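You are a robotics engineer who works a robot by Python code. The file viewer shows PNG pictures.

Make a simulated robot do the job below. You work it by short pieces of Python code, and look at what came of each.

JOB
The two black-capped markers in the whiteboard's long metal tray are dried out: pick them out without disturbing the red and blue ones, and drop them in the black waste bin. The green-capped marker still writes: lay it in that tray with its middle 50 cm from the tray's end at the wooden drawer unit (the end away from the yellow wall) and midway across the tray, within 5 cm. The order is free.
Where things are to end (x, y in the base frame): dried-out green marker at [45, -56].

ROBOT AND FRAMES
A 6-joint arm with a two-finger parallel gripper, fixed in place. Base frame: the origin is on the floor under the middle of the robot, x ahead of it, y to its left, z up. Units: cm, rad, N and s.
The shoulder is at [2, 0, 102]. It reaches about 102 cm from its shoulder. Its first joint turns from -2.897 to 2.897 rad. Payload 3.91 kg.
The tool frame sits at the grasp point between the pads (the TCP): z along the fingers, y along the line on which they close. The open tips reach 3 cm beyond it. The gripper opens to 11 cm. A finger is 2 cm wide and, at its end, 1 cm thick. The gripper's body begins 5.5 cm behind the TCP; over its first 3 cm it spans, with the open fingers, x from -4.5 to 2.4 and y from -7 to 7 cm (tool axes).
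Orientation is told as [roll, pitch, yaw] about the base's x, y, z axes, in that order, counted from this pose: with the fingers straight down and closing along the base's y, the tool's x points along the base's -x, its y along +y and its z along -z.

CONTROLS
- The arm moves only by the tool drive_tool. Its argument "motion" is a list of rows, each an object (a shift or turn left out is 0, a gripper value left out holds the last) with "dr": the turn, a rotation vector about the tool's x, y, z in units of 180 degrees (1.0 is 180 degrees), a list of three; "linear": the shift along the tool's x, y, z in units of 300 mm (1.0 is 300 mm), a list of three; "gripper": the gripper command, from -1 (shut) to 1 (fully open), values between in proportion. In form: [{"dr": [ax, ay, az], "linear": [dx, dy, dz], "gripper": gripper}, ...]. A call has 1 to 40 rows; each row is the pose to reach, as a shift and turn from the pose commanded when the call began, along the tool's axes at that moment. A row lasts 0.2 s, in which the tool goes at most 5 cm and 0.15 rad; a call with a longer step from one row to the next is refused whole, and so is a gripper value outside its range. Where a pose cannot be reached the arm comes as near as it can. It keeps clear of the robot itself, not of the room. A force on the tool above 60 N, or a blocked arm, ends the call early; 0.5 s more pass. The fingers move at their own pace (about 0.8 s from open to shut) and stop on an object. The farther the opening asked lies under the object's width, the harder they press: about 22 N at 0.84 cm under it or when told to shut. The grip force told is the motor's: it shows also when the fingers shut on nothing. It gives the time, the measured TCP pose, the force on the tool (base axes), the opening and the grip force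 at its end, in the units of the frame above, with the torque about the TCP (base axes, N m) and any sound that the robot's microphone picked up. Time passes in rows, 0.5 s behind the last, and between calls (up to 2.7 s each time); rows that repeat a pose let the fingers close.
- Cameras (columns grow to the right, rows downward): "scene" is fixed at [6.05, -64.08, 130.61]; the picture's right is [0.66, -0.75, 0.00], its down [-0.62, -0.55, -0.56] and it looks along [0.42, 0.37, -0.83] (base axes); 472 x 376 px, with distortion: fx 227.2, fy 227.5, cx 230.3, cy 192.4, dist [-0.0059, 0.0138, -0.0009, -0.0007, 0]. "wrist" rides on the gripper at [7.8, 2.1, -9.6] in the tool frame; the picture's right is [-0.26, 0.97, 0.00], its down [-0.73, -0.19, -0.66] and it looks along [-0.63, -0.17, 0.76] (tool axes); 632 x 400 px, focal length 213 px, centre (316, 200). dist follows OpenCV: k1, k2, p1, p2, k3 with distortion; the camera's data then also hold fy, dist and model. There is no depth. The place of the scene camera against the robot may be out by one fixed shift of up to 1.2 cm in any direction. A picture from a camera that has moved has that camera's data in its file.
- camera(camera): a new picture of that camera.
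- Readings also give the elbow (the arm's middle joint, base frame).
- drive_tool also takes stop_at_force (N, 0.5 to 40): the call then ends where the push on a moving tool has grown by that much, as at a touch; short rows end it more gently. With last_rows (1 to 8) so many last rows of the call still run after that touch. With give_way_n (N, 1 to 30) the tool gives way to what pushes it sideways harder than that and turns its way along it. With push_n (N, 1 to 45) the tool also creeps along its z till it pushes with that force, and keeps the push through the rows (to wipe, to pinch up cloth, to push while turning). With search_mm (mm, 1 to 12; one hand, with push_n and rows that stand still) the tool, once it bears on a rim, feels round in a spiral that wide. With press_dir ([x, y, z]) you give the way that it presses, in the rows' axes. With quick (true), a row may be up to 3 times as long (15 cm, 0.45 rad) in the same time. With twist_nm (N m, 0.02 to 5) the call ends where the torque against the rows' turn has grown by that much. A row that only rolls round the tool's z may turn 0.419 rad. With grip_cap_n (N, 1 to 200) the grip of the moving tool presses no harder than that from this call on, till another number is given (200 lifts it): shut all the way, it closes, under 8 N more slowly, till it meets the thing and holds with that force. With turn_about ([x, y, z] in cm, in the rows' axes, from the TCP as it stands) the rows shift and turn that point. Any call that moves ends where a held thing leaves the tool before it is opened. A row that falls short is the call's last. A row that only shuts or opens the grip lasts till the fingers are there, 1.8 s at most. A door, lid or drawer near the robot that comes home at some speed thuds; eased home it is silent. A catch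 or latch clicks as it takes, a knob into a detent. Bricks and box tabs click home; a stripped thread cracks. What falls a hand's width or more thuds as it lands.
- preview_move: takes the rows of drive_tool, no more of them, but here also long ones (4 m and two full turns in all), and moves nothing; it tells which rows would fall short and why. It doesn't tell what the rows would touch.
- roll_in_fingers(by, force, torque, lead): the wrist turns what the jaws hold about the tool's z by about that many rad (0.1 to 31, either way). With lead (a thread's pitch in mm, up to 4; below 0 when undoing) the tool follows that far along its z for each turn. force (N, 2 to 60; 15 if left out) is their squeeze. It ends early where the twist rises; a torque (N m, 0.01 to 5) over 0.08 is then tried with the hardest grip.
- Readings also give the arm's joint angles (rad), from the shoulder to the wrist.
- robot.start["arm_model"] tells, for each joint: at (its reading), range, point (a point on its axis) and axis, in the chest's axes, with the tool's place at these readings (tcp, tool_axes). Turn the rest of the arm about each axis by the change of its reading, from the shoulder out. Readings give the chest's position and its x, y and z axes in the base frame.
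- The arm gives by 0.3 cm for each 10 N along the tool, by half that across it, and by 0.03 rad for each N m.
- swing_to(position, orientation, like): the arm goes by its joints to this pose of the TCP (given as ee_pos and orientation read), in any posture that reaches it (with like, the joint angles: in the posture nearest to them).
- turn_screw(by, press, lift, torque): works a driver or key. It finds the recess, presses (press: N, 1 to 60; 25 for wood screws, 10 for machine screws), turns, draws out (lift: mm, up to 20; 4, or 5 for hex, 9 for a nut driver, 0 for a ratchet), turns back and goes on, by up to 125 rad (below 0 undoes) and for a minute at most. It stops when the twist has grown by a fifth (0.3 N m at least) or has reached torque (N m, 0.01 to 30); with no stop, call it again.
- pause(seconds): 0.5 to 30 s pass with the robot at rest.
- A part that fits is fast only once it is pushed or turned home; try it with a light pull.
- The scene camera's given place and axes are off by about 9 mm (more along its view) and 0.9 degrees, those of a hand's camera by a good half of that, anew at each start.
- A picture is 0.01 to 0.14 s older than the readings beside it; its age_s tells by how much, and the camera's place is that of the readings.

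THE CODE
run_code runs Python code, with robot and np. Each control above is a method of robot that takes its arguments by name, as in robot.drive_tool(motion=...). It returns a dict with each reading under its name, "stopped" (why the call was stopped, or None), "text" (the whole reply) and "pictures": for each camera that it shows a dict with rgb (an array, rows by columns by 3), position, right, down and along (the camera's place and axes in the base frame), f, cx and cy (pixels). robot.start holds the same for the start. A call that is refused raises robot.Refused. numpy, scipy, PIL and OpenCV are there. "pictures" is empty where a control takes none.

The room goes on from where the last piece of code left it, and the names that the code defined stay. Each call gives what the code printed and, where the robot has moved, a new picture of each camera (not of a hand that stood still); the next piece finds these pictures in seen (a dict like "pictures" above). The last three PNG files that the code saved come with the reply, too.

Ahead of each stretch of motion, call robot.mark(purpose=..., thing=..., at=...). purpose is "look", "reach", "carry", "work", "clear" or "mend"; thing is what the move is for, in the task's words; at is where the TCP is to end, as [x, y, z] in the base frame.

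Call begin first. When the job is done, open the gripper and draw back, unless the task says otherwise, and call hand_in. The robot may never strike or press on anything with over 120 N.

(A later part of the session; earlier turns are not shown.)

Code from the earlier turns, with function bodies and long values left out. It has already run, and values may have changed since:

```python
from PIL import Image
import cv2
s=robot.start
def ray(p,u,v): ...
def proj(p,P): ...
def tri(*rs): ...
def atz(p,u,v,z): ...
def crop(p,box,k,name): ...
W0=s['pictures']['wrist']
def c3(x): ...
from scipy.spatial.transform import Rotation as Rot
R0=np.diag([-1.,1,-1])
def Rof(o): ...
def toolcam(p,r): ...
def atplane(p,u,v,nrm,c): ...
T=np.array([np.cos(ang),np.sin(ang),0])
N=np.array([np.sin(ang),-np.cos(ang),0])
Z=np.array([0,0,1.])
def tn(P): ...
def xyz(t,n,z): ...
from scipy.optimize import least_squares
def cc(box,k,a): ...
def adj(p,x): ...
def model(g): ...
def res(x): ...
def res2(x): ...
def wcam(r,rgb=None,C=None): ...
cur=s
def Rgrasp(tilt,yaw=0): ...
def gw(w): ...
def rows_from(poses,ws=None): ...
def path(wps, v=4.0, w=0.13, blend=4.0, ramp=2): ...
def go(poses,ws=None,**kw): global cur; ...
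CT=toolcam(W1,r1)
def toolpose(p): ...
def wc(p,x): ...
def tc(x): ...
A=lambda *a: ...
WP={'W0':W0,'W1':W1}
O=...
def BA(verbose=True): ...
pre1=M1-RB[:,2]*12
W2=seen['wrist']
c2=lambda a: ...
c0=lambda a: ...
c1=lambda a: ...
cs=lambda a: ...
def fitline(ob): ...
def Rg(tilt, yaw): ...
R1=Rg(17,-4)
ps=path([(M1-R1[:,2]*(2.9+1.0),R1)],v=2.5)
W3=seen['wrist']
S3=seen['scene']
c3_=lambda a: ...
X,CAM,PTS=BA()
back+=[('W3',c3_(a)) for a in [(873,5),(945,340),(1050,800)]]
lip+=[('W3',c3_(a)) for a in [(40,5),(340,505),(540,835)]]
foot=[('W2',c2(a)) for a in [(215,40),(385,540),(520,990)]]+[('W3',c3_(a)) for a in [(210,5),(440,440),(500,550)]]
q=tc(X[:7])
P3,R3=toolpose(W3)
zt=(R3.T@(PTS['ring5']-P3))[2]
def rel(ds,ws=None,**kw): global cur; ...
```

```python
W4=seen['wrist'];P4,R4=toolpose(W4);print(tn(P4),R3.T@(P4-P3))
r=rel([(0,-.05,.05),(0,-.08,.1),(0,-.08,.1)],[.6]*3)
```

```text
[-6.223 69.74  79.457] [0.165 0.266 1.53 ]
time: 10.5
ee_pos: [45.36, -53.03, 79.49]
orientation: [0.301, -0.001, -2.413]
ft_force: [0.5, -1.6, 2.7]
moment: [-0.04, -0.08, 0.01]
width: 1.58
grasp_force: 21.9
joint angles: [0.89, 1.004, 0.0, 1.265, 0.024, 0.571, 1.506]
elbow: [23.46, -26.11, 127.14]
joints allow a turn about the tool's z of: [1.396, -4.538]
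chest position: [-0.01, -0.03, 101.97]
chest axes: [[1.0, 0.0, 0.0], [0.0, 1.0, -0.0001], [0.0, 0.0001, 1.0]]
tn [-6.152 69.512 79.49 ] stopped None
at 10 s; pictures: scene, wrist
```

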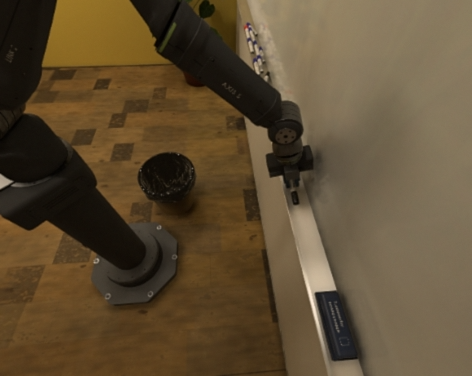

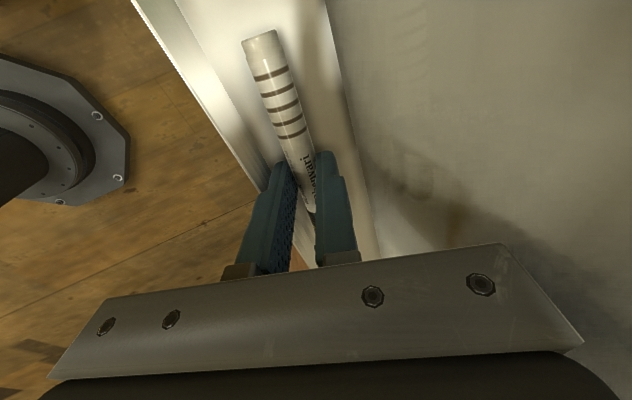

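```python
W5=seen['wrist'];print(tn(toolpose(W5)[0]))
rimS=[c3(A(*a)) for a in [(415,530),(587,520),(505,457),(500,597),(440,482),(560,472),(565,570),(440,580)]]
rimW=[c3(A(*a)) for a in [(1762,0),(1720,100),(1640,195),(1570,245),(1470,272),(1392,180),(1415,50)]]
def rs(c): return [np.linalg.norm(atz(CAM['S'],*a,c[3])[:2]-c[:2])-c[2] for a in rimS]+[np.linalg.norm(atz(CAM['W0'],*a,c[3])[:2]-c[:2])-c[2] for a in rimW]
Fb=least_squares(rs,[42,13,14,33]);print(Fb.x,Fb.fun)
for z in(26,30,34,38):
    F_=least_squares(lambda c:rs(np.r_[c,z]),[42,13,14]);print(z,F_.x,F_.cost)
print('foot',[atz(CAM['S'],*c3(A(*a)),0) for a in [(480,625),(530,641),(575,620)]],[atz(CAM['W0'],*c3(A(*a)),0) for a in [(1310,100),(1310,150),(1340,190)]])
im=(np.clip((S3['rgb']/255.)**.55*1.2,0,1)*255).astype('uint8');crop({'rgb':im},(125,140,215,230),10,'a.png')
im=(np.clip((W0['rgb']/255.)**.55*1.2,0,1)*255).astype('uint8');crop({'rgb':im},(420,0,600,110),7,'b.png')
```

```text
[-6.303 69.512 79.337]
[44.915 20.807 17.547 20.388] [-0.899  0.518  0.319  0.77   0.027 -0.026  1.422 -0.689  0.566  0.478
  0.092 -0.269 -0.879 -1.657  0.227]
26 [43.1   16.693 16.643] 4.755280837488428
30 [41.802 13.762 16.003] 5.753576336762064
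34 [40.5   10.831 15.367] 7.261941656312633
38 [39.192  7.901 14.735] 9.26596342448121
foot [array([30.833, 17.744,  0.   ]), array([35.285,  6.489,  0.   ]), array([45.251,  2.87 ,  0.   ])] [array([40.548,  3.657,  0.   ]), array([46.423,  4.16 ,  0.   ]), array([52.637,  8.783,  0.   ])]
at 10 s; pictures: a.png, b.png
```

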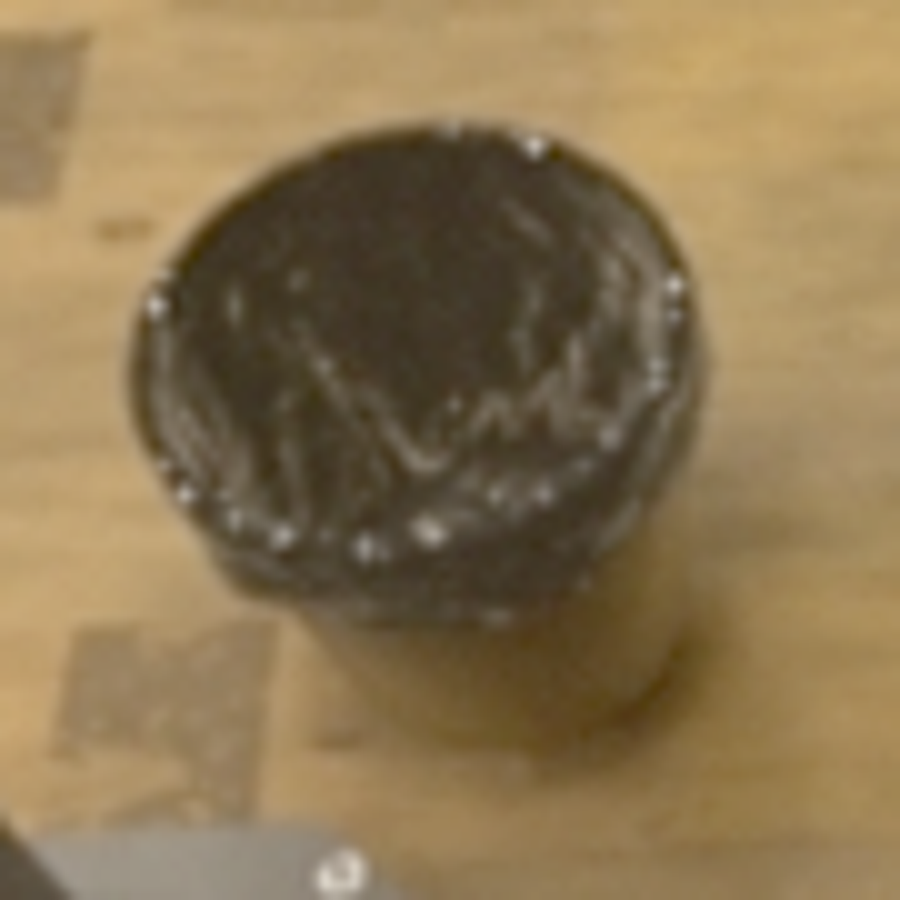

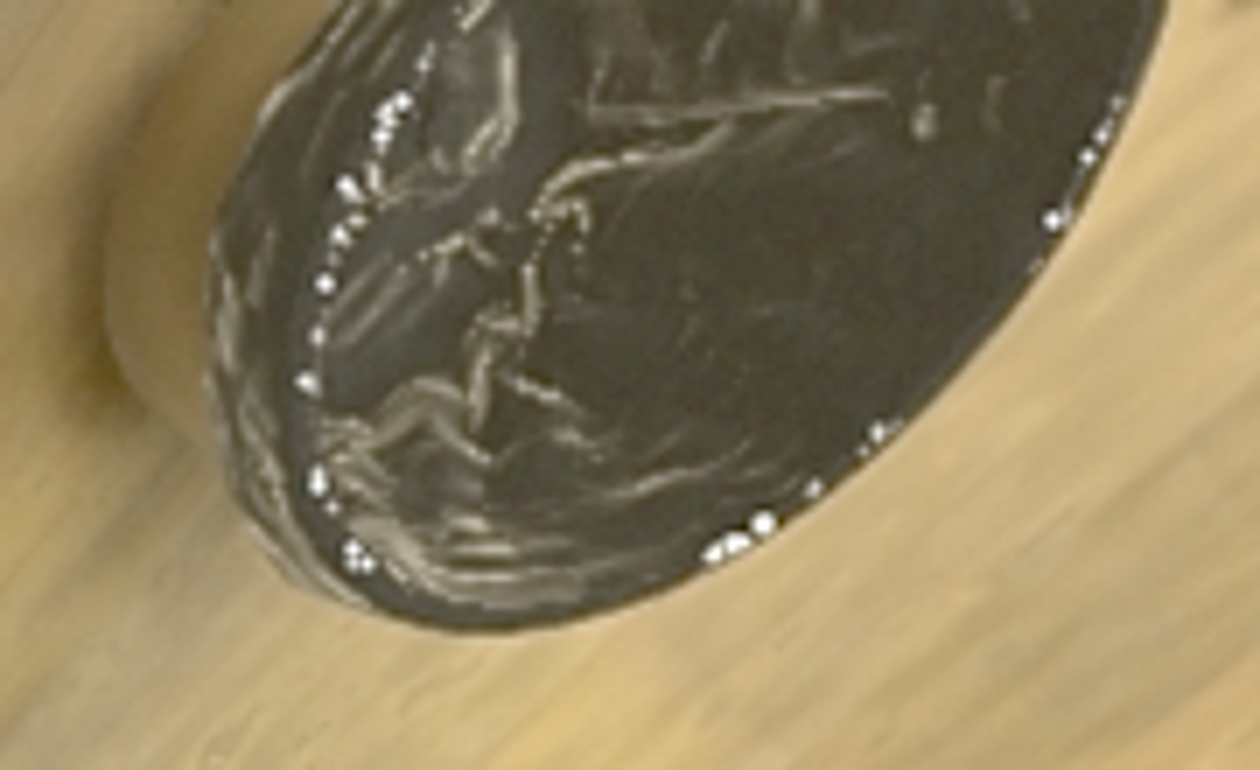

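```python
BIN=A(42.2,14.7,39);RBIN=Rg(0,20)
p0=np.array(cur['ee_pos'])
ps=[(p0-R1[:,2]*.6,R1)]+path([(p0-R1[:,2]*7,R1),(xyz(2,56,86),Rg(13,2)),(BIN,RBIN)],v=4.5,blend=8)
pv=robot.preview_move(motion=rows_from(ps))['text'];print(len(ps),pv)
if 'every row' in pv:
    robot.mark(purpose='carry',thing='nearer black-capped marker to the black waste bin',at=list(map(float,BIN)))
    r=go(ps)
```

```text
24 would fall short: row 18 (row 18: joint 6 at its end (1 is at the shoulder); short by 4.6 cm and 0.017 rad; another posture of the arm reaches the last pose)
at 10 s; pictures: scene, wrist
```

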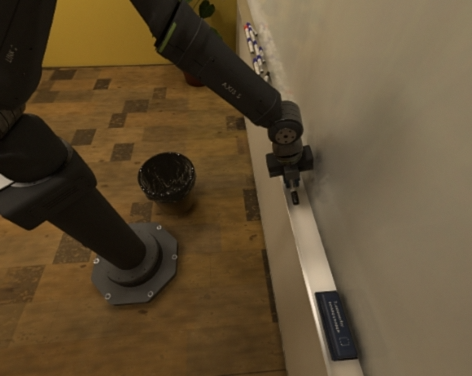

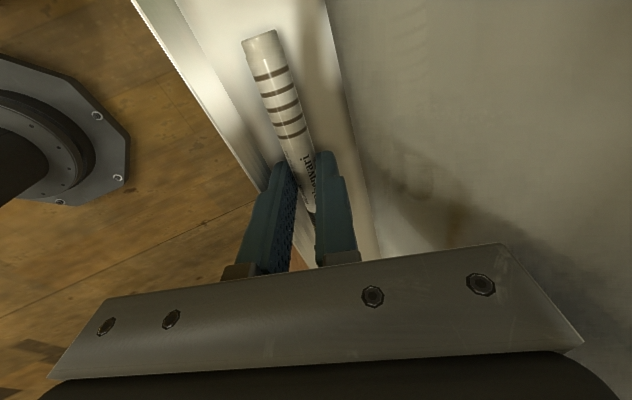

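```python
AM=s['arm_model']
def FK(q):
    R=np.eye(3);t=np.zeros(3)
    for i in range(7):
        ax=A(*AM['axis'][i])
        if np.linalg.norm(ax)<.5: continue
        Ri=Rot.from_rotvec(ax/np.linalg.norm(ax)*(q[i]-AM['at'][i])).as_matrix();p=A(*AM['point'][i])
        t=t+R@(p-Ri@p);R=R@Ri
    return R@A(*AM['tcp'])+t+[0,0,102],R@R0
IDX=[0,1,3,4,5,6]
def IK(P,R,q0):
    def full(x):
        q=np.zeros(7);q[IDX]=x;return q
    def rs(x):
        p,r_=FK(full(x));return np.r_[p-P,Rot.from_matrix(r_.T@R).as_rotvec()*30]
    return full(least_squares(rs,np.array(q0)[IDX]).x)
print(FK(cur['joint angles'])[0],cur['ee_pos'])
def trace(ps):
    q=cur['joint angles']
    for p,R in ps: q=IK(p,R,q);print(np.round(tn(p),1),np.round(q,2))
trace(ps)
for z in(39,45,50,55): print(z,IK(A(42.2,14.7,z),RBIN,[-.35,1.4,0,2,0,-.2,2.3]))
```

```text
[ 45.401 -53.161  79.502] [45.36, -53.03, 79.49]
[-6.1 69.3 80.1] [0.89 0.99 0.   1.27 0.02 0.58 1.51]
[-6.1 69.1 80.9] [0.89 0.97 0.   1.29 0.02 0.58 1.51]
[-6.  68.2 83.6] [0.89 0.91 0.   1.32 0.02 0.61 1.51]
[-4.9 65.9 85.9] [0.88 0.84 0.   1.39 0.02 0.63 1.51]
[-2.5 62.5 86.1] [0.84 0.78 0.   1.5  0.02 0.6  1.51]
[-0.1 59.1 85.8] [0.8  0.73 0.   1.6  0.02 0.57 1.52]
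[ 2.4 56.  84.6] [0.76 0.71 0.   1.69 0.01 0.53 1.54]
[ 4.8 53.4 82.5] [ 0.71  0.71  0.    1.76 -0.01  0.46  1.59]
[ 7.1 51.1 79.7] [ 0.66  0.75  0.    1.81 -0.03  0.39  1.64]
[ 9.5 48.9 76.8] [ 0.6   0.8   0.    1.85 -0.06  0.32  1.71]
[11.8 46.7 73.9] [ 0.54  0.85  0.    1.87 -0.11  0.25  1.8 ]
[14.2 44.4 71. ] [ 0.47  0.92  0.    1.89 -0.18  0.19  1.91]
[16.5 42.2 68.1] [ 0.4   0.98  0.    1.9  -0.3   0.13  2.08]
[18.9 40.  65.1] [ 0.33  1.06  0.    1.89 -0.51  0.09  2.35]
[21.2 37.7 62.2] [ 0.25  1.13  0.    1.87 -0.9   0.06  2.8 ]
[23.6 35.5 59.3] [ 0.18  1.2   0.    1.84 -1.46  0.05  3.41]
[25.9 33.3 56.4] [ 0.1   1.28  0.    1.8  -1.87  0.05  3.89]
[28.3 31.  53.5] [ 0.02  1.35  0.    1.75 -2.05  0.05  4.13]
[30.6 28.8 50.6] [-0.06  1.42  0.    1.69 -2.03  0.04  4.16]
[33.  26.6 47.7] [-0.14  1.49  0.    1.62 -1.7   0.03  3.89]
[35.3 24.3 44.8] [-0.21  1.56  0.    1.54 -0.79  0.03  3.04]
[37.7 22.1 41.9] [-0.28  1.63  0.    1.45 -0.2   0.05  2.5 ]
[39.2 20.6 40. ] [-0.33  1.68  0.    1.38 -0.05  0.08  2.38]
[40.  19.9 39. ] [-0.35  1.7   0.    1.35  0.    0.09  2.35]
39 [-0.351  1.699  0.     1.349  0.001  0.094  2.346]
45 [-0.351  1.556  0.     1.489  0.001  0.096  2.346]
50 [-0.351  1.437  0.     1.59   0.001  0.115  2.346]
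55 [-0.351  1.316  0.     1.678  0.001  0.148  2.346]
at 10 s; pictures: none, as the robot has not moved
```

```python
def jpath(qs,v=4.4,w=.13,ramp=2,blend=.5,bmax=2.0):
    Q=[IK(A(*cur['ee_pos']),Rof(cur['orientation']),cur['joint angles'])]+[np.array(q) for q in qs]
    def dist(a,b): return max(np.linalg.norm(a[0]-b[0])/v,Rot.from_matrix(a[1].T@b[1]).magnitude()/w)
    L=[dist(FK(Q[i]),FK(Q[i+1])) for i in range(len(Q)-1)]
    pts=[Q[0]]
    for i in range(1,len(Q)-1):
        a=Q[i]+(Q[i-1]-Q[i])*min(blend,bmax/L[i-1]);b=Q[i]+(Q[i+1]-Q[i])*min(blend,bmax/L[i])
        pts+=list(np.linspace(pts[-1],a,25))[1:]
        pts+=[(1-u)**2*a+2*u*(1-u)*Q[i]+u*u*b for u in np.linspace(0,1,15)[1:]]
    pts+=list(np.linspace(pts[-1],Q[-1],25))[1:];pts=np.array(pts)
    fk=[FK(q) for q in pts];k=np.r_[0,np.cumsum([dist(fk[i],fk[i+1])+1e-9 for i in range(len(fk)-1)])]
    n=int(np.ceil(k[-1]))+ramp
    sp=np.array([min(1,(i+1)/(ramp+1),(n-i)/(ramp+1)) for i in range(n)]);us=np.cumsum(sp)/sp.sum()*k[-1]
    return [FK([np.interp(u,k,pts[:,j]) for j in range(7)]) for u in us]
rad=A(40.2,14.7,0);rad/=np.linalg.norm(rad)
RBIN=Rot.from_rotvec(np.cross(Z,rad)*np.radians(12)).as_matrix()@Rg(0,35);BIN=A(42.2,14.7,36)-RBIN[:,2]*2.7
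qbin=IK(BIN,RBIN,[-.35,1.7,0,1.3,0,.4,2.1]);print(qbin,RBIN[:,2])
qa=IK(p0-R1[:,2]*7,R1,cur['joint angles']);qb=IK(xyz(2,57,86),Rg(10,2),qa)
ps=[(p0-R1[:,2]*.5,R1)]+jpath([qa,qb,qbin]);trace(ps)
pv=robot.preview_move(motion=rows_from(ps))['text'];print(len(ps),pv)
if 'every row' in pv and qbin[5]>.25:
    robot.mark(purpose='carry',thing='nearer black-capped marker to the black waste bin',at=list(map(float,BIN)))
    r=go(ps)
```

```text
[-0.351  1.728  0.     1.197  0.     0.427  2.085] [-0.195 -0.071 -0.978]
[-6.1 69.4 80. ] [0.89 0.99 0.   1.27 0.02 0.58 1.51]
[-6.1 69.2 80.9] [0.89 0.97 0.   1.28 0.02 0.59 1.51]
[-6.  68.3 83.6] [0.89 0.91 0.   1.31 0.02 0.62 1.51]
[-3.9 65.4 85.8] [0.86 0.83 0.   1.4  0.02 0.64 1.52]
[-1.3 62.  86.1] [0.82 0.78 0.   1.49 0.01 0.64 1.53]
[ 1.9 59.3 85.2] [0.77 0.76 0.   1.56 0.01 0.64 1.54]
[ 5.6 57.8 83.3] [0.7  0.78 0.   1.58 0.01 0.63 1.57]
[ 9.1 57.3 81. ] [0.64 0.82 0.   1.57 0.01 0.61 1.6 ]
[12.6 56.9 78.4] [0.58 0.88 0.   1.55 0.01 0.6  1.63]
[16.  56.2 75.9] [0.51 0.94 0.   1.53 0.01 0.59 1.66]
[19.3 55.1 73.3] [0.45 0.99 0.   1.5  0.01 0.58 1.69]
[22.5 53.8 70.6] [0.39 1.05 0.   1.48 0.01 0.57 1.72]
[25.5 52.1 68. ] [0.33 1.1  0.   1.46 0.   0.56 1.75]
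[28.3 50.2 65.3] [0.27 1.16 0.   1.43 0.   0.54 1.78]
[30.9 48.  62.7] [0.21 1.22 0.   1.41 0.   0.53 1.81]
[33.3 45.5 60. ] [0.15 1.27 0.   1.39 0.   0.52 1.84]
[35.4 42.8 57.3] [0.09 1.33 0.   1.36 0.   0.51 1.87]
[37.2 40.  54.6] [0.03 1.38 0.   1.34 0.   0.5  1.9 ]
[38.7 36.9 51.9] [-0.03  1.44  0.    1.32  0.    0.49  1.93]
[39.8 33.7 49.2] [-0.1   1.5   0.    1.29  0.    0.47  1.96]
[40.6 30.4 46.5] [-0.16  1.55  0.    1.27  0.    0.46  1.99]
[41.  27.  43.9] [-0.22  1.61  0.    1.25  0.    0.45  2.02]
[41.  23.5 41.2] [-0.29  1.67  0.    1.22  0.    0.44  2.05]
[40.7 21.2 39.5] [-0.33  1.71  0.    1.21  0.    0.43  2.07]
[40.5 20.1 38.6] [-0.35  1.73  0.    1.2   0.    0.43  2.09]
25 every row is in reach
time: 15.9
ee_pos: [42.97, 14.71, 38.68]
orientation: [-0.182, -0.103, -1.727]
ft_force: [0.4, 0.7, -0.5]
moment: [-0.02, -0.03, -0.02]
width: 1.58
grasp_force: 21.3
joint angles: [-0.347, 1.73, 0.0, 1.194, -0.005, 0.428, 2.087]
elbow: [41.32, 14.28, 98.2]
joints allow a turn about the tool's z of: [0.873, -5.061]
chest position: [-0.01, -0.03, 101.97]
chest axes: [[1.0, 0.0, 0.0], [0.0, 1.0, 0.0], [0.0, 0.0, 1.0]]
tn [40.574 20.409 38.68 ] stopped None []
at 16 s; pictures: scene, wrist
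```

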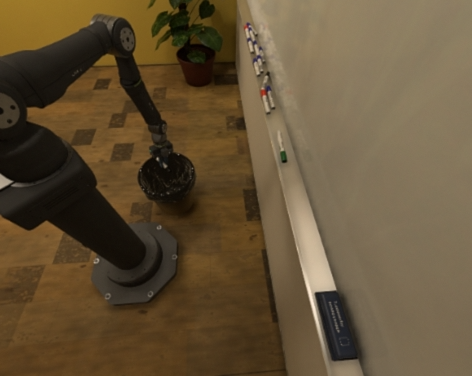

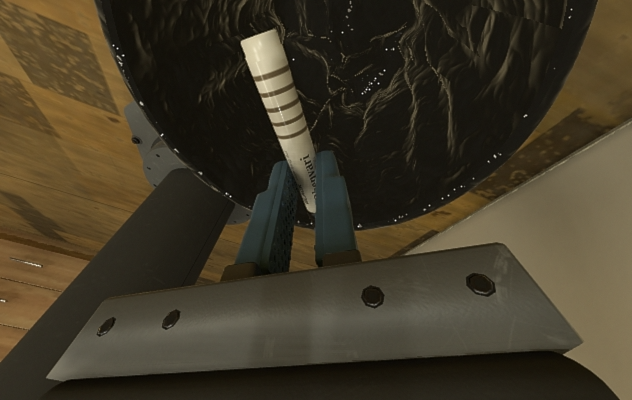

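```python
W6=seen['wrist'];S6=seen['scene'];q6=wc(W6,X[:7])
rim6=[(97,5),(112,55),(140,112),(185,165),(230,200),(385,226),(450,203),(520,147),(570,70),(596,5)]
def rs(c): return [np.linalg.norm(atz(CAM['S'],*a,c[3])[:2]-c[:2])-c[2] for a in rimS]+[np.linalg.norm(atz(q6,*a,c[3])[:2]-c[:2])-c[2] for a in rim6]
Fb=least_squares(rs,[42,13,14,30]);print(Fb.x,Fb.fun)
P6,R6=toolpose(W6);print([P6+R6@A(x,0,2.6) for x in(-6.8,0,6.8)])
st=np.mean([robot.camera(camera='scene')['pictures']['scene']['rgb'].astype(float) for i in range(1)]+[S6['rgb'].astype(float)],axis=0).astype('uint8')
crop({'rgb':st},(235,15,295,125),12,'a.png')
im=Image.fromarray(st).crop((250,62,282,118));im.resize((im.width*22,im.height*22),Image.LANCZOS).save('b.png')
```

```text
[41.578 13.668 16.359 29.309] [-0.988  0.155  0.288  0.245  0.004 -0.147  0.863 -0.995  0.317  0.389
  0.507  0.228  0.154 -0.547 -0.241 -0.118 -0.116  0.003]
[array([41.23 ,  7.796, 36.759]), array([42.296, 14.475, 36.055]), array([43.363, 21.154, 35.351])]
at 16 s; pictures: a.png, b.png
```

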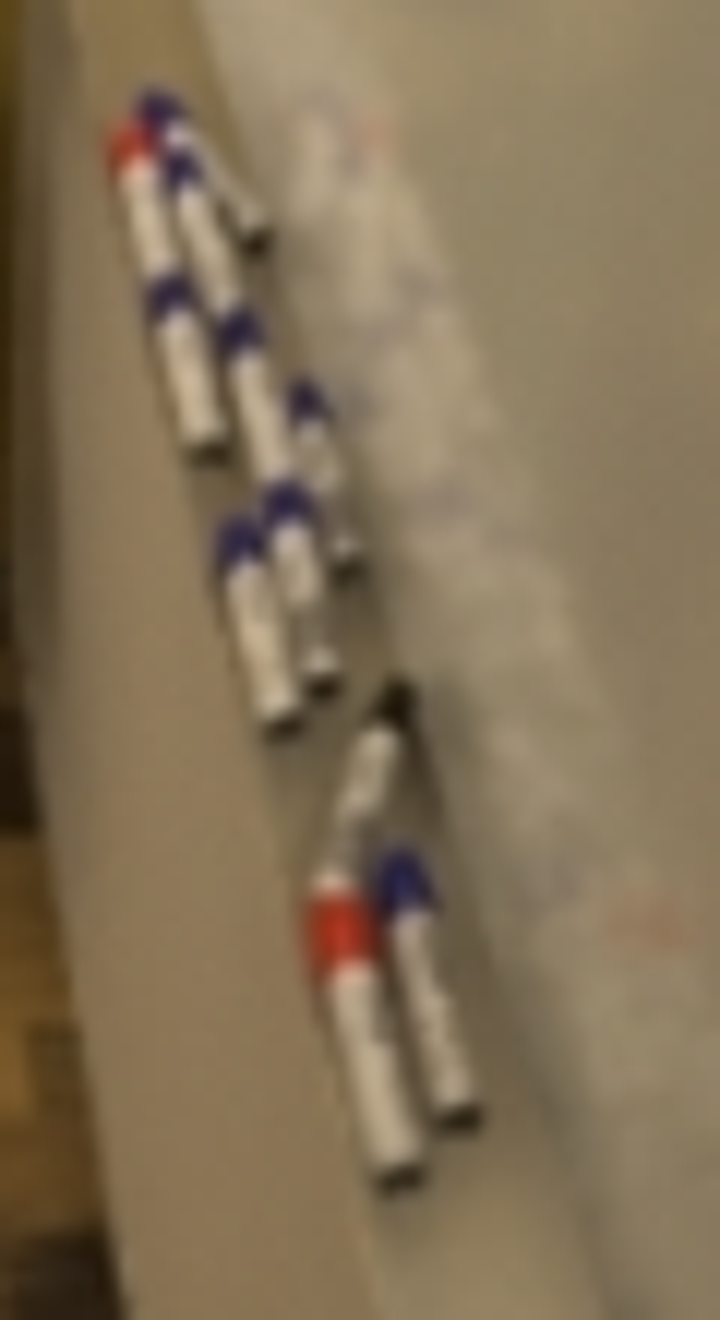

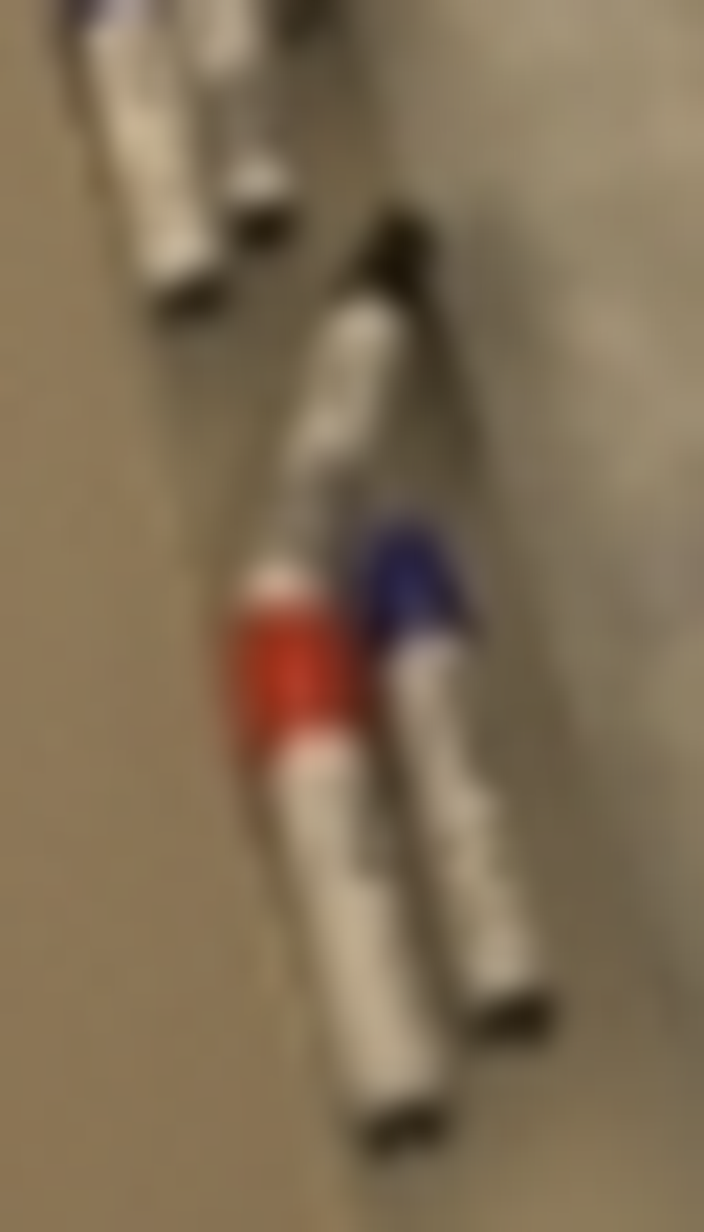

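```python
robot.mark(purpose='clear',thing='nearer black-capped marker, dropped in the black waste bin',at=list(map(float,BIN)))
r=rel([(0,0,0)],[3.2])
cb=lambda a:cc((250,62),22,a)
for nm,a in [('cap',(395,262)),('mid',(335,415)),('low',(278,590)),('red',(296,675)),('blue',(412,585)),('redend',(402,1125)),('blueend',(515,1015)),('b3',(185,300)),('b4',(262,222))]:
    print(nm,tn(atz(CAM['S'],*cb(a),77.05)))
```

```text
time: 16.7
ee_pos: [42.98, 14.7, 38.69]
orientation: [-0.182, -0.103, -1.727]
ft_force: [0.6, 0.4, 0.3]
mean force: [-0.08, 0.06, 0.19]
moment: [-0.03, -0.02, 0.0]
width: 3.17
grasp_force: 0.1
joint angles: [-0.347, 1.73, 0.0, 1.194, -0.003, 0.428, 2.086]
elbow: [41.46, 14.07, 98.37]
joints allow a turn about the tool's z of: [0.873, -5.061]
chest position: [-0.01, -0.03, 101.97]
chest axes: [[1.0, 0.0, 0.0], [0.0, 1.0, 0.0], [0.0, 0.0, 1.0]]
heard: thud
tn [40.574 20.423 38.69 ] stopped None
cap [51.49 73.53 77.05]
mid [46.397 71.458 77.05 ]
low [40.907 69.443 77.05 ]
red [38.298 69.334 77.05 ]
blue [40.856 71.922 77.05 ]
redend [25.716 68.983 77.05 ]
blueend [28.414 71.418 77.05 ]
b3 [50.509 69.233 77.05 ]
b4 [53.114 71.174 77.05 ]
at 17 s; pictures: scene, wrist
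```

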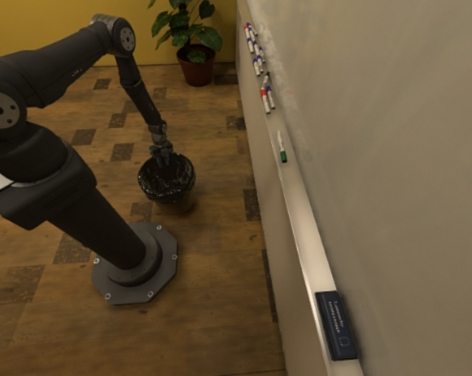

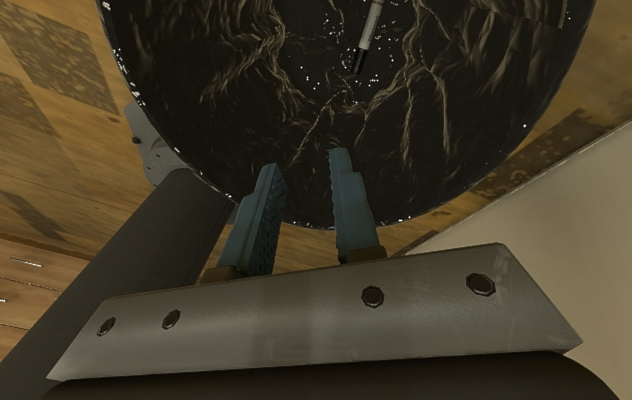

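```python
def Rgp(tilt,yaw,pitch): return Rg(tilt,yaw)@Rot.from_rotvec([0,np.radians(pitch),0]).as_matrix()
camc=A(7.82,2.12,-9.63)
CAMBOX=np.array([camc+a*CT['right']+b*CT['down']+c*CT['along'] for a in(-2.1,2.1) for b in(-2.1,2.1) for c in(1.3,-2.6)])
BODY=np.array([(x,y,z) for x in(-4.5,2.4) for y in(-5.45,5.45) for z in(-5.5,-11)])
WR=np.array([(6*np.cos(a),6*np.sin(a),z) for a in np.linspace(0,6.28,13) for z in(-16,-25)])
def boardgap(P): return float((74.1+.013*(P@T)-P@N).min())
def gaps(p,R): return [round(boardgap(p+H@R.T),2) for H in(BODY,CAMBOX,WR)]
M2=xyz(46.2,71.4,77.05)
for th in(17,19,21):
    for ph in(0,10,15,20):
        R=Rgp(th,-21,ph);p=M2-R[:,2]*2.6+Z*np.sin(np.radians(ph))*.95;print(th,ph,gaps(p,R),tn(R[:,2]),IK(p,R,[.2,1.2,0,.8,0,.7,2.4]))
R2=Rgp(18,-21,15);pre2=M2-R2[:,2]*10
qp=IK(pre2,R2,[.2,1.1,0,1,0,.7,2.4]);qv=IK(xyz(43,57,86),Rgp(13,-10,10),qp)
ps=jpath([qv,qp]);trace(ps)
def traygap(p,R):
    P=p+np.vstack([BODY,CAMBOX,[(x,y,3) for x in(-1,1) for y in(-2.6,2.6)]])@R.T
    return round(float(np.hypot(np.maximum(67.2+.011*(P@T)-P@N,0),np.maximum(np.maximum(P[:,2]-78,75-P[:,2]),0)).min()),1)
print([traygap(*a) for a in ps]);print(robot.preview_move(motion=rows_from(ps))['text'])
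```

```text
17 0 [-0.2, -1.29, 2.7] [-0.105  0.273 -0.956] [ 0.137  1.419  0.     0.386 -0.269  1.187  2.658]
17 10 [0.38, -0.02, 3.9] [ 0.059  0.331 -0.942] [ 0.166  1.302  0.     0.635 -0.181  0.9    2.611]
17 15 [0.65, 0.61, 4.44] [ 0.14   0.356 -0.924] [ 0.182  1.262  0.     0.728 -0.118  0.771  2.56 ]
17 20 [0.9, 1.22, 4.91] [ 0.221  0.379 -0.899] [ 0.2    1.231  0.     0.807 -0.034  0.651  2.483]
19 0 [0.11, -0.84, 3.33] [-0.117  0.304 -0.946] [ 0.129  1.405  0.     0.422 -0.307  1.153  2.686]
19 10 [0.7, 0.48, 4.54] [ 0.047  0.362 -0.931] [ 0.158  1.292  0.     0.661 -0.225  0.868  2.643]
19 15 [0.97, 1.13, 5.08] [ 0.129  0.386 -0.913] [ 0.174  1.254  0.     0.751 -0.167  0.739  2.595]
19 20 [1.22, 1.69, 5.52] [ 0.21   0.408 -0.888] [ 0.192  1.224  0.     0.828 -0.086  0.617  2.52 ]
21 0 [0.42, -0.39, 3.96] [-0.128  0.335 -0.934] [ 0.12   1.392  0.     0.455 -0.346  1.121  2.716]
21 10 [1.02, 0.98, 5.18] [ 0.036  0.392 -0.919] [ 0.15   1.284  0.     0.685 -0.273  0.838  2.679]
21 15 [1.29, 1.61, 5.72] [ 0.118  0.416 -0.902] [ 0.166  1.247  0.     0.773 -0.219  0.708  2.634]
21 20 [1.54, 2.11, 6.12] [ 0.199  0.437 -0.877] [ 0.184  1.218  0.     0.849 -0.143  0.585  2.563]
[41.3 21.3 39.5] [-0.33  1.71  0.    1.19 -0.01  0.44  2.09]
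[42.5 23.1 41.3] [-0.31  1.67  0.    1.2  -0.01  0.45  2.11]
[44.2 25.8 44. ] [-0.28  1.62  0.    1.2  -0.01  0.47  2.13]
[45.7 28.6 46.8] [-0.25  1.56  0.    1.2  -0.02  0.49  2.16]
[46.8 31.3 49.8] [-0.22  1.51  0.    1.2  -0.02  0.51  2.18]
[47.7 34.1 52.8] [-0.19  1.45  0.    1.2  -0.03  0.53  2.2 ]
[48.3 36.8 55.9] [-0.15  1.4   0.    1.2  -0.03  0.55  2.23]
[48.6 39.5 59.1] [-0.12  1.34  0.    1.21 -0.04  0.57  2.25]
[48.7 42.2 62.4] [-0.09  1.29  0.    1.21 -0.04  0.59  2.27]
[48.5 44.7 65.8] [-0.06  1.23  0.    1.21 -0.04  0.61  2.3 ]
[48.1 47.1 69.2] [-0.03  1.18  0.    1.21 -0.05  0.63  2.32]
[47.4 49.5 72.6] [ 0.    1.13  0.    1.21 -0.05  0.65  2.34]
[46.6 51.7 76.1] [ 0.03  1.07  0.    1.21 -0.06  0.67  2.36]
[45.5 53.7 79.6] [ 0.06  1.02  0.    1.21 -0.06  0.69  2.39]
[44.5 56.2 82.8] [ 0.09  0.98  0.    1.19 -0.07  0.71  2.42]
[44.  59.5 85.4] [ 0.13  0.98  0.    1.14 -0.09  0.73  2.46]
[44.4 63.5 86.1] [ 0.15  1.03  0.    1.02 -0.12  0.75  2.52]
[44.7 66.3 86.2] [ 0.16  1.07  0.    0.93 -0.14  0.76  2.57]
[44.9 67.7 86.2] [ 0.17  1.1   0.    0.89 -0.15  0.77  2.59]
[45.9, 43.5, 39.9, 36.2, 32.6, 29.0, 25.7, 22.6, 20.0, 17.7, 15.3, 13.3, 12.2, 10.8, 8.6, 7.1, 5.9, 5.3, 4.7]
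every row is in reach
at 17 s; pictures: scene, wrist
```

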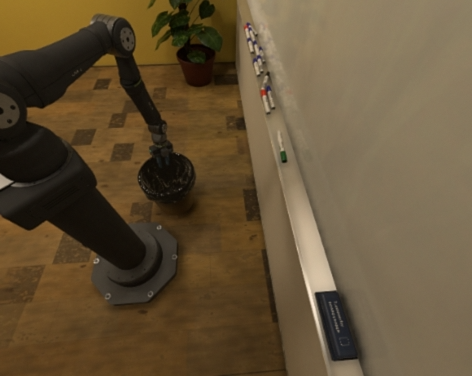

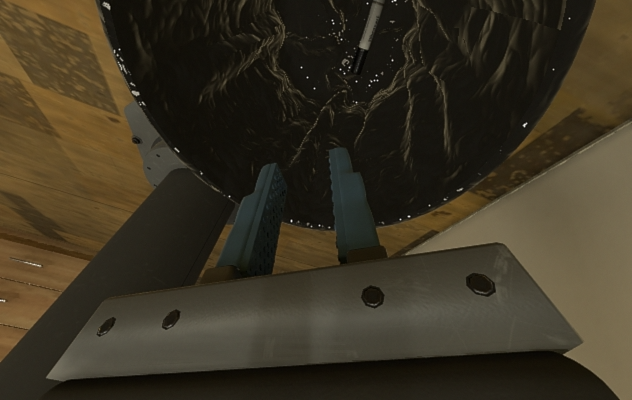

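```python
R2=Rgp(19,-21,15);pre2=M2-R2[:,2]*9
qp=IK(pre2,R2,qp);qv=IK(xyz(43,57,86),Rgp(13,-10,10),qp)
ps=jpath([qv,qp]);print([traygap(*a) for a in ps],gaps(*ps[-1]))
robot.mark(purpose='reach',thing='second black-capped marker',at=list(map(float,M2-R2[:,2]*2.8)))
r=go(ps,[2.6]*len(ps))
```

```text
[45.9, 43.5, 39.9, 36.2, 32.6, 29.0, 25.7, 22.6, 20.0, 17.7, 15.3, 13.3, 12.1, 10.8, 8.5, 6.8, 5.3, 4.4, 3.6] [3.43, 3.59, 7.54]
time: 21.5
ee_pos: [80.05, -15.38, 84.98]
orientation: [0.341, 0.245, -2.627]
ft_force: [-0.6, 0.1, -0.1]
moment: [0.01, 0.04, 0.02]
width: 2.55
grasp_force: 0.0
joint angles: [0.164, 1.117, 0.0, 0.881, -0.173, 0.75, 2.608]
elbow: [38.04, -5.94, 123.44]
joints allow a turn about the tool's z of: [0.349, -5.585]
chest position: [-0.01, -0.03, 101.97]
chest axes: [[1.0, 0.0, 0.0], [0.0, 1.0, 0.0], [0.0, 0.0, 1.0]]
tn [45.019 67.954 84.98 ] stopped None []
at 22 s; pictures: scene, wrist
```

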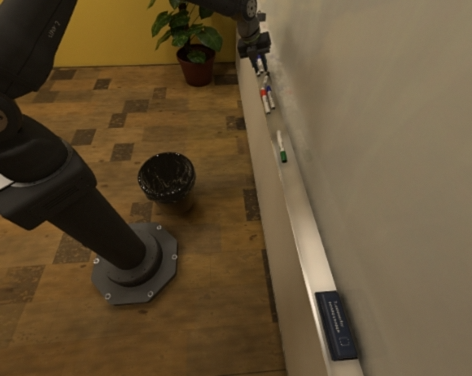

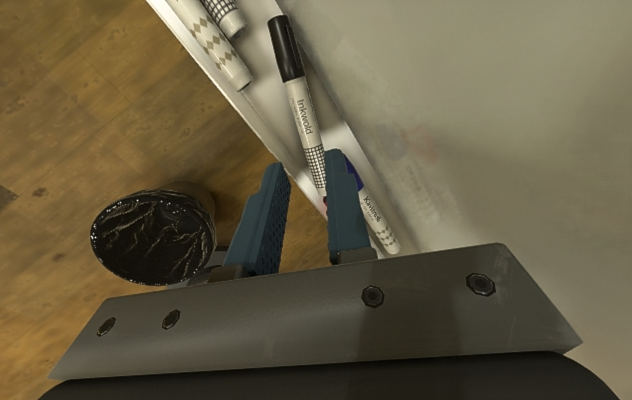

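```python
W7=seen['wrist'];q7=wc(W7,X[:7]);P7,R7=toolpose(W7);print(tn(P7),tn(pre2),tn(q7['position']))
crop(W7,(180,0,420,260),6,'a.png')
```

```text
[44.978 67.971 85.011] [45.04  67.923 85.27 ] [49.362 68.742 95.284]
at 22 s; pictures: a.png
```

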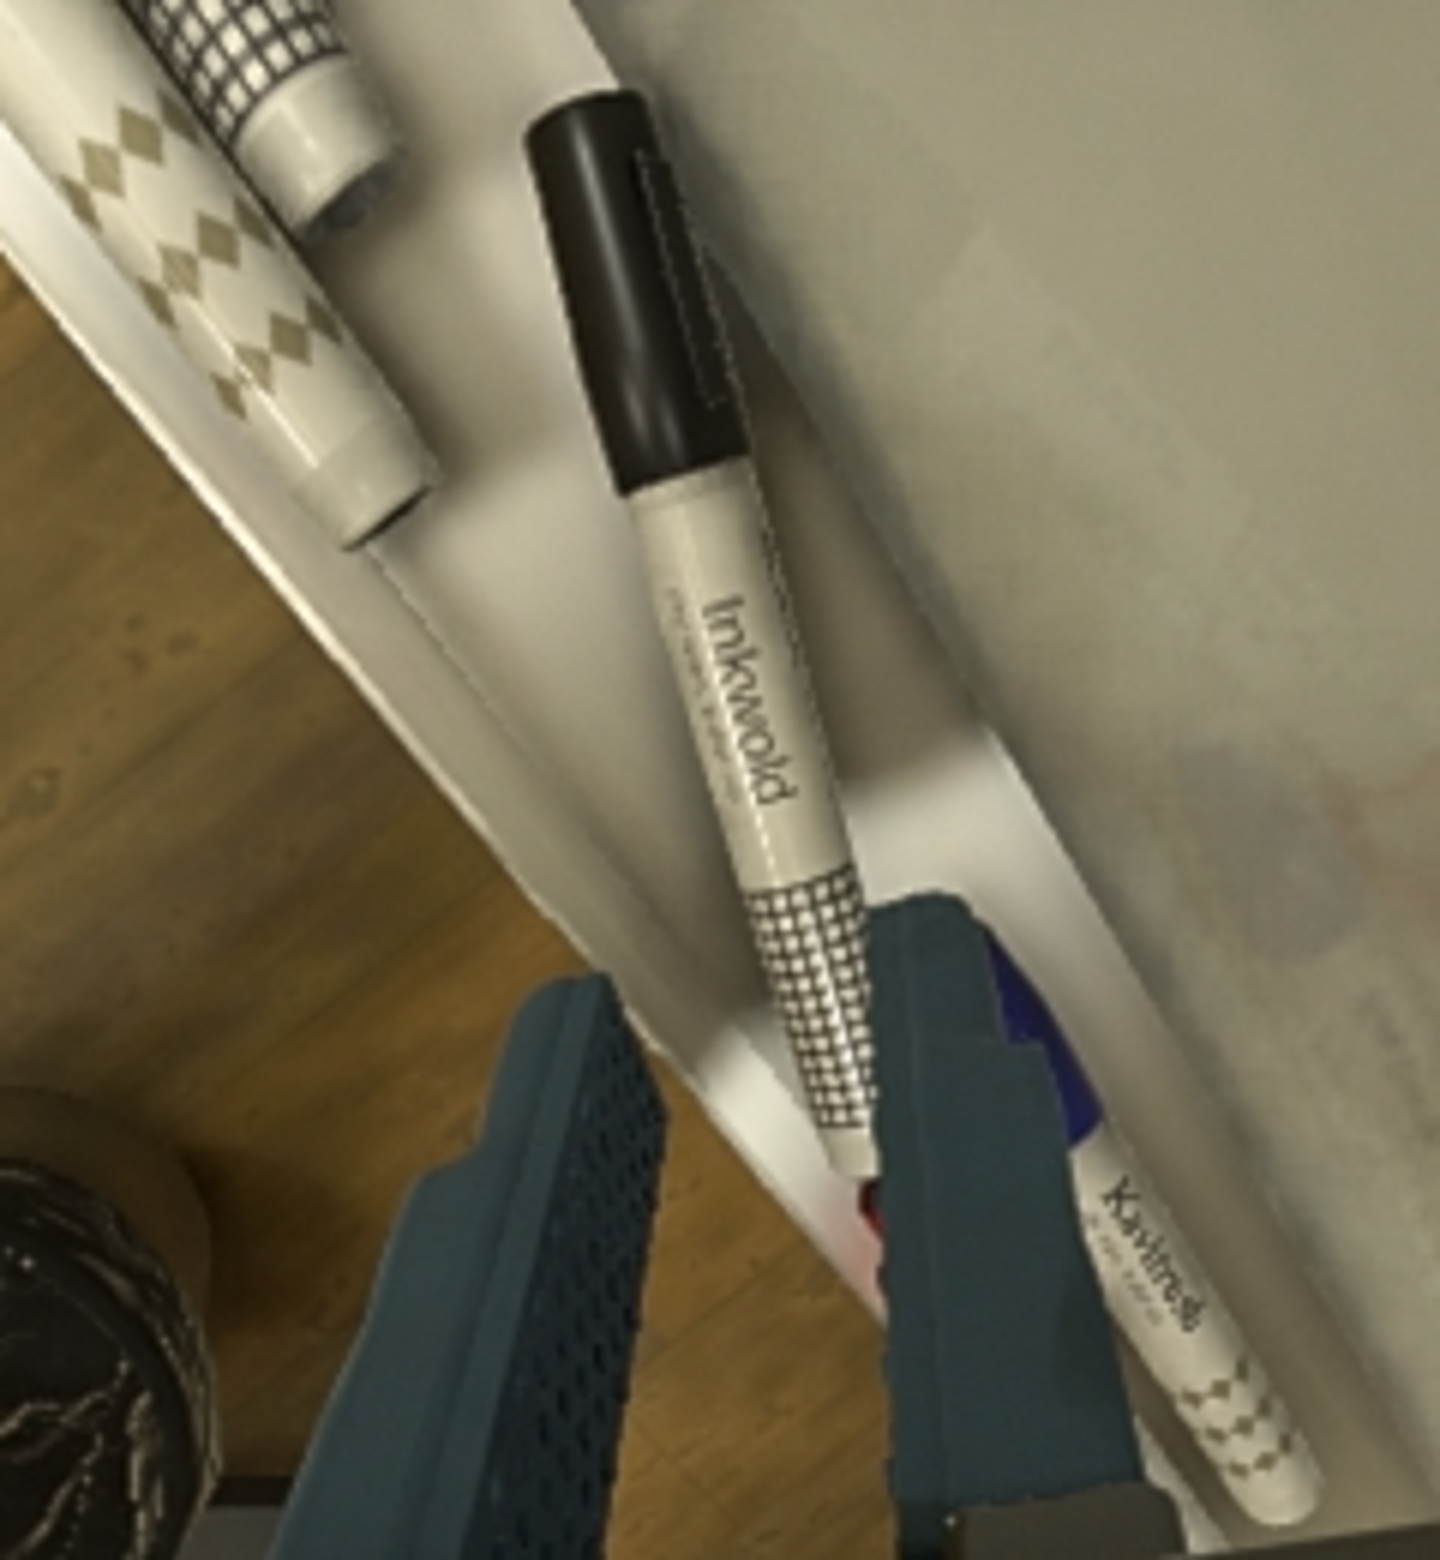

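```python
c7=lambda a:cc((180,0),6,a)
zc=76.95;zf=76.1
for nm,a in [('capL',(524,132)),('capR',(642,90)),('joinL',(624,497)),('joinR',(750,458)),('gridL',(741,892)),('gridR',(853,863)),('tailL',(835,1176)),('b3L',(343,549)),('b3R',(437,478)),('b4L',(303,232)),('b4R',(400,150)),('bluejoin',(1100,1110))]:
    print(nm,tn(atz(q7,*c7(a),zc)))
for a in [(570,2),(615,80),(990,730),(1100,915),(1420,1470)]: print('back',tn(atz(q7,*c7(a),zf)))
for a in [(375,555),(520,745)]: print('foot',tn(atz(q7,*c7(a),zf)))
for a in [(5,250),(330,645),(560,920)]: print('lip',tn(atz(q7,*c7(a),77.35)))
def plan(q,t0,t1,z,name,k=40,pts=()):
    tt,nn=np.meshgrid(np.arange(t0,t1,1/k),np.arange(64,78,1/k))
    P=tt[...,None]*T+nn[...,None]*N+z*Z-q['position']
    zz=P@q['along'];u=q['cx']+q['f']*(P@q['right'])/zz;v=q['cy']+q['f']*(P@q['down'])/zz
    im=cv2.remap(q['rgb'],u.astype('float32'),v.astype('float32'),cv2.INTER_CUBIC)
    for t in range(int(t0),int(t1),2): cv2.putText(im,str(t),(int((t-t0)*k),14),0,.45,(255,255,0));cv2.line(im,(int((t-t0)*k),0),(int((t-t0)*k),30),(255,255,0))
    for n in range(66,78,2): cv2.putText(im,str(n),(0,int((n-64)*k)),0,.45,(255,255,0));cv2.line(im,(0,(n-64)*k),(30,(n-64)*k),(255,255,0))
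    for p in pts: a=tn(p);cv2.circle(im,(int((a[0]-t0)*k),int((a[1]-64)*k)),3,(0,255,0),-1)
    Image.fromarray(im).save(name)
plan(q7,26,60,zc,'a.png',pts=[M2+R2@A(x,y,.2) for x in(-1,1) for y in(-2.2,-1.3,1.3,2.2)])
```

```text
capL [53.62  73.273 76.95 ]
capR [53.212 74.684 76.95 ]
joinL [50.103 71.861 76.95 ]
joinR [49.532 73.475 76.95 ]
gridL [45.271 70.053 76.95 ]
gridR [44.575 71.608 76.95 ]
tailL [40.824 68.551 76.95 ]
b3L [51.613 68.663 76.95 ]
b3R [51.556 70.105 76.95 ]
b4L [54.219 70.554 76.95 ]
b4R [54.221 71.983 76.95 ]
bluejoin [38.761 72.636 76.95 ]
back [54.48  74.757 76.1  ]
back [53.636 74.741 76.1  ]
back [44.621 74.57  76.1  ]
back [41.128 74.55  76.1  ]
back [26.579 74.285 76.1  ]
foot [51.441 68.934 76.1  ]
foot [48.596 68.88  76.1  ]
lip [55.618 67.839 77.35 ]
lip [50.879 67.806 77.35 ]
lip [46.619 67.816 77.35 ]
at 22 s; pictures: a.png
```

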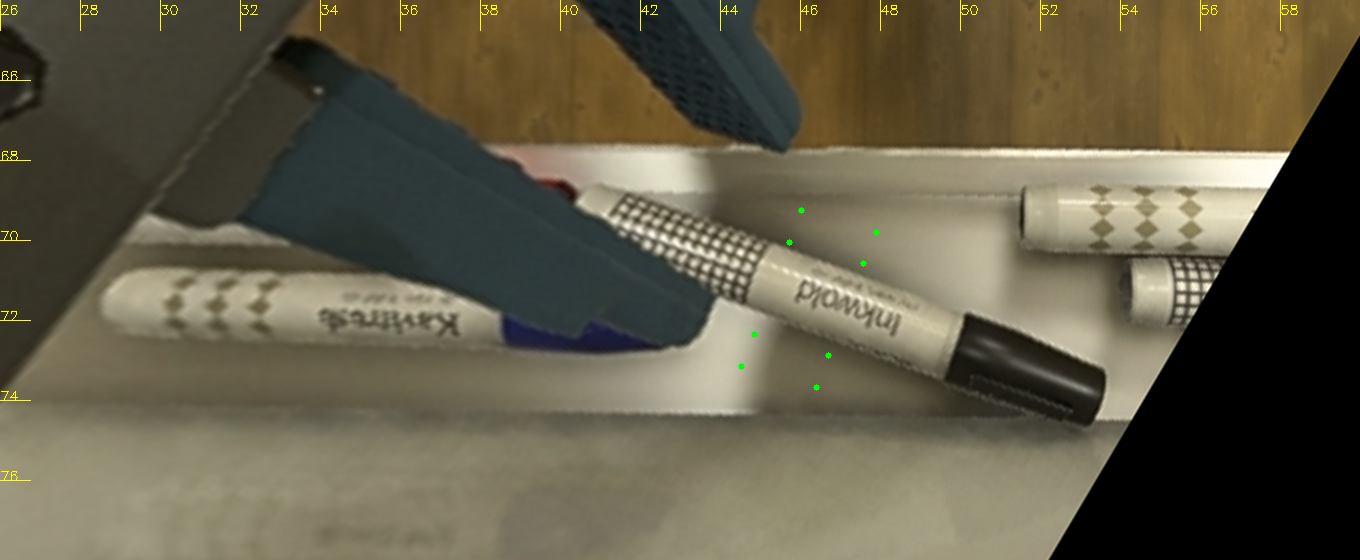

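```python
M2=xyz(46.25,71.33,76.97);R2=Rgp(19,-20.4,13)
cur=dict(cur);cur['ee_pos']=list(P7)
print(gaps(M2-R2[:,2]*2.75,R2))
ps=path([(M2-R2[:,2]*4.1,R2)],v=2.5,ramp=1)
r=go(ps)
```

```text
[0.99, 1.07, 4.99]
time: 22.6
ee_pos: [81.96, -15.98, 80.79]
orientation: [0.337, 0.218, -2.627]
ft_force: [0.9, 0.2, -0.2]
moment: [0.01, -0.02, 0.01]
width: 2.55
grasp_force: 0.1
joint angles: [0.166, 1.23, 0.0, 0.759, -0.183, 0.782, 2.606]
elbow: [39.99, -6.05, 118.69]
joints allow a turn about the tool's z of: [0.349, -5.585]
chest position: [-0.0, -0.03, 101.97]
chest axes: [[1.0, 0.0, -0.0001], [0.0, 1.0, 0.0], [0.0001, 0.0, 1.0]]
tn [45.927 69.739 80.79 ] stopped None []
at 23 s; pictures: scene, wrist
```

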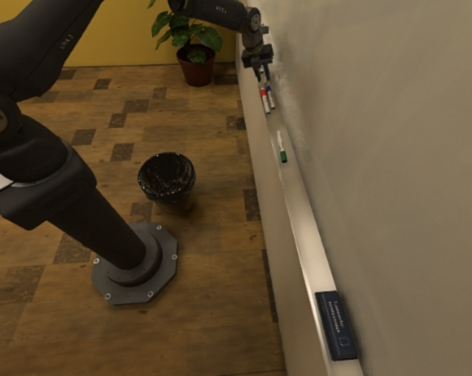

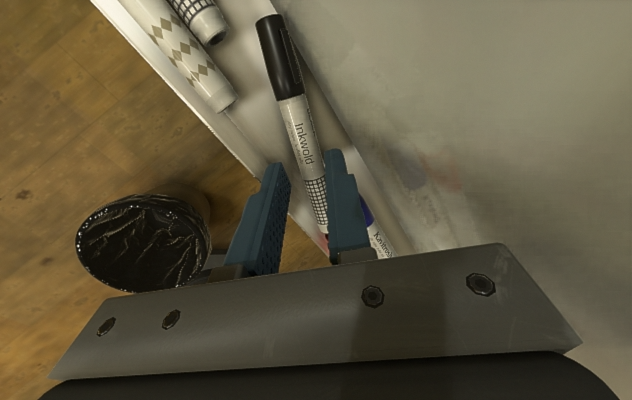

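```python
W8=seen['wrist'];q8=wc(W8,X[:7]);P8,R8=toolpose(W8);print(tn(P8),tn(ps[-1][0]),R8.T@(M2-P8))
crop(W8,(180,0,420,260),6,'a.png')
plan(q8,34,60,zc,'b.png',pts=[P8+R8@A(x,y,4.2) for x in(-1,1) for y in(-2.2,-1.28,0,1.28,2.2)])
```

```text
[45.814 69.695 80.893] [45.839 69.789 80.747] [0.003 0.048 4.272]
at 23 s; pictures: a.png, b.png
```

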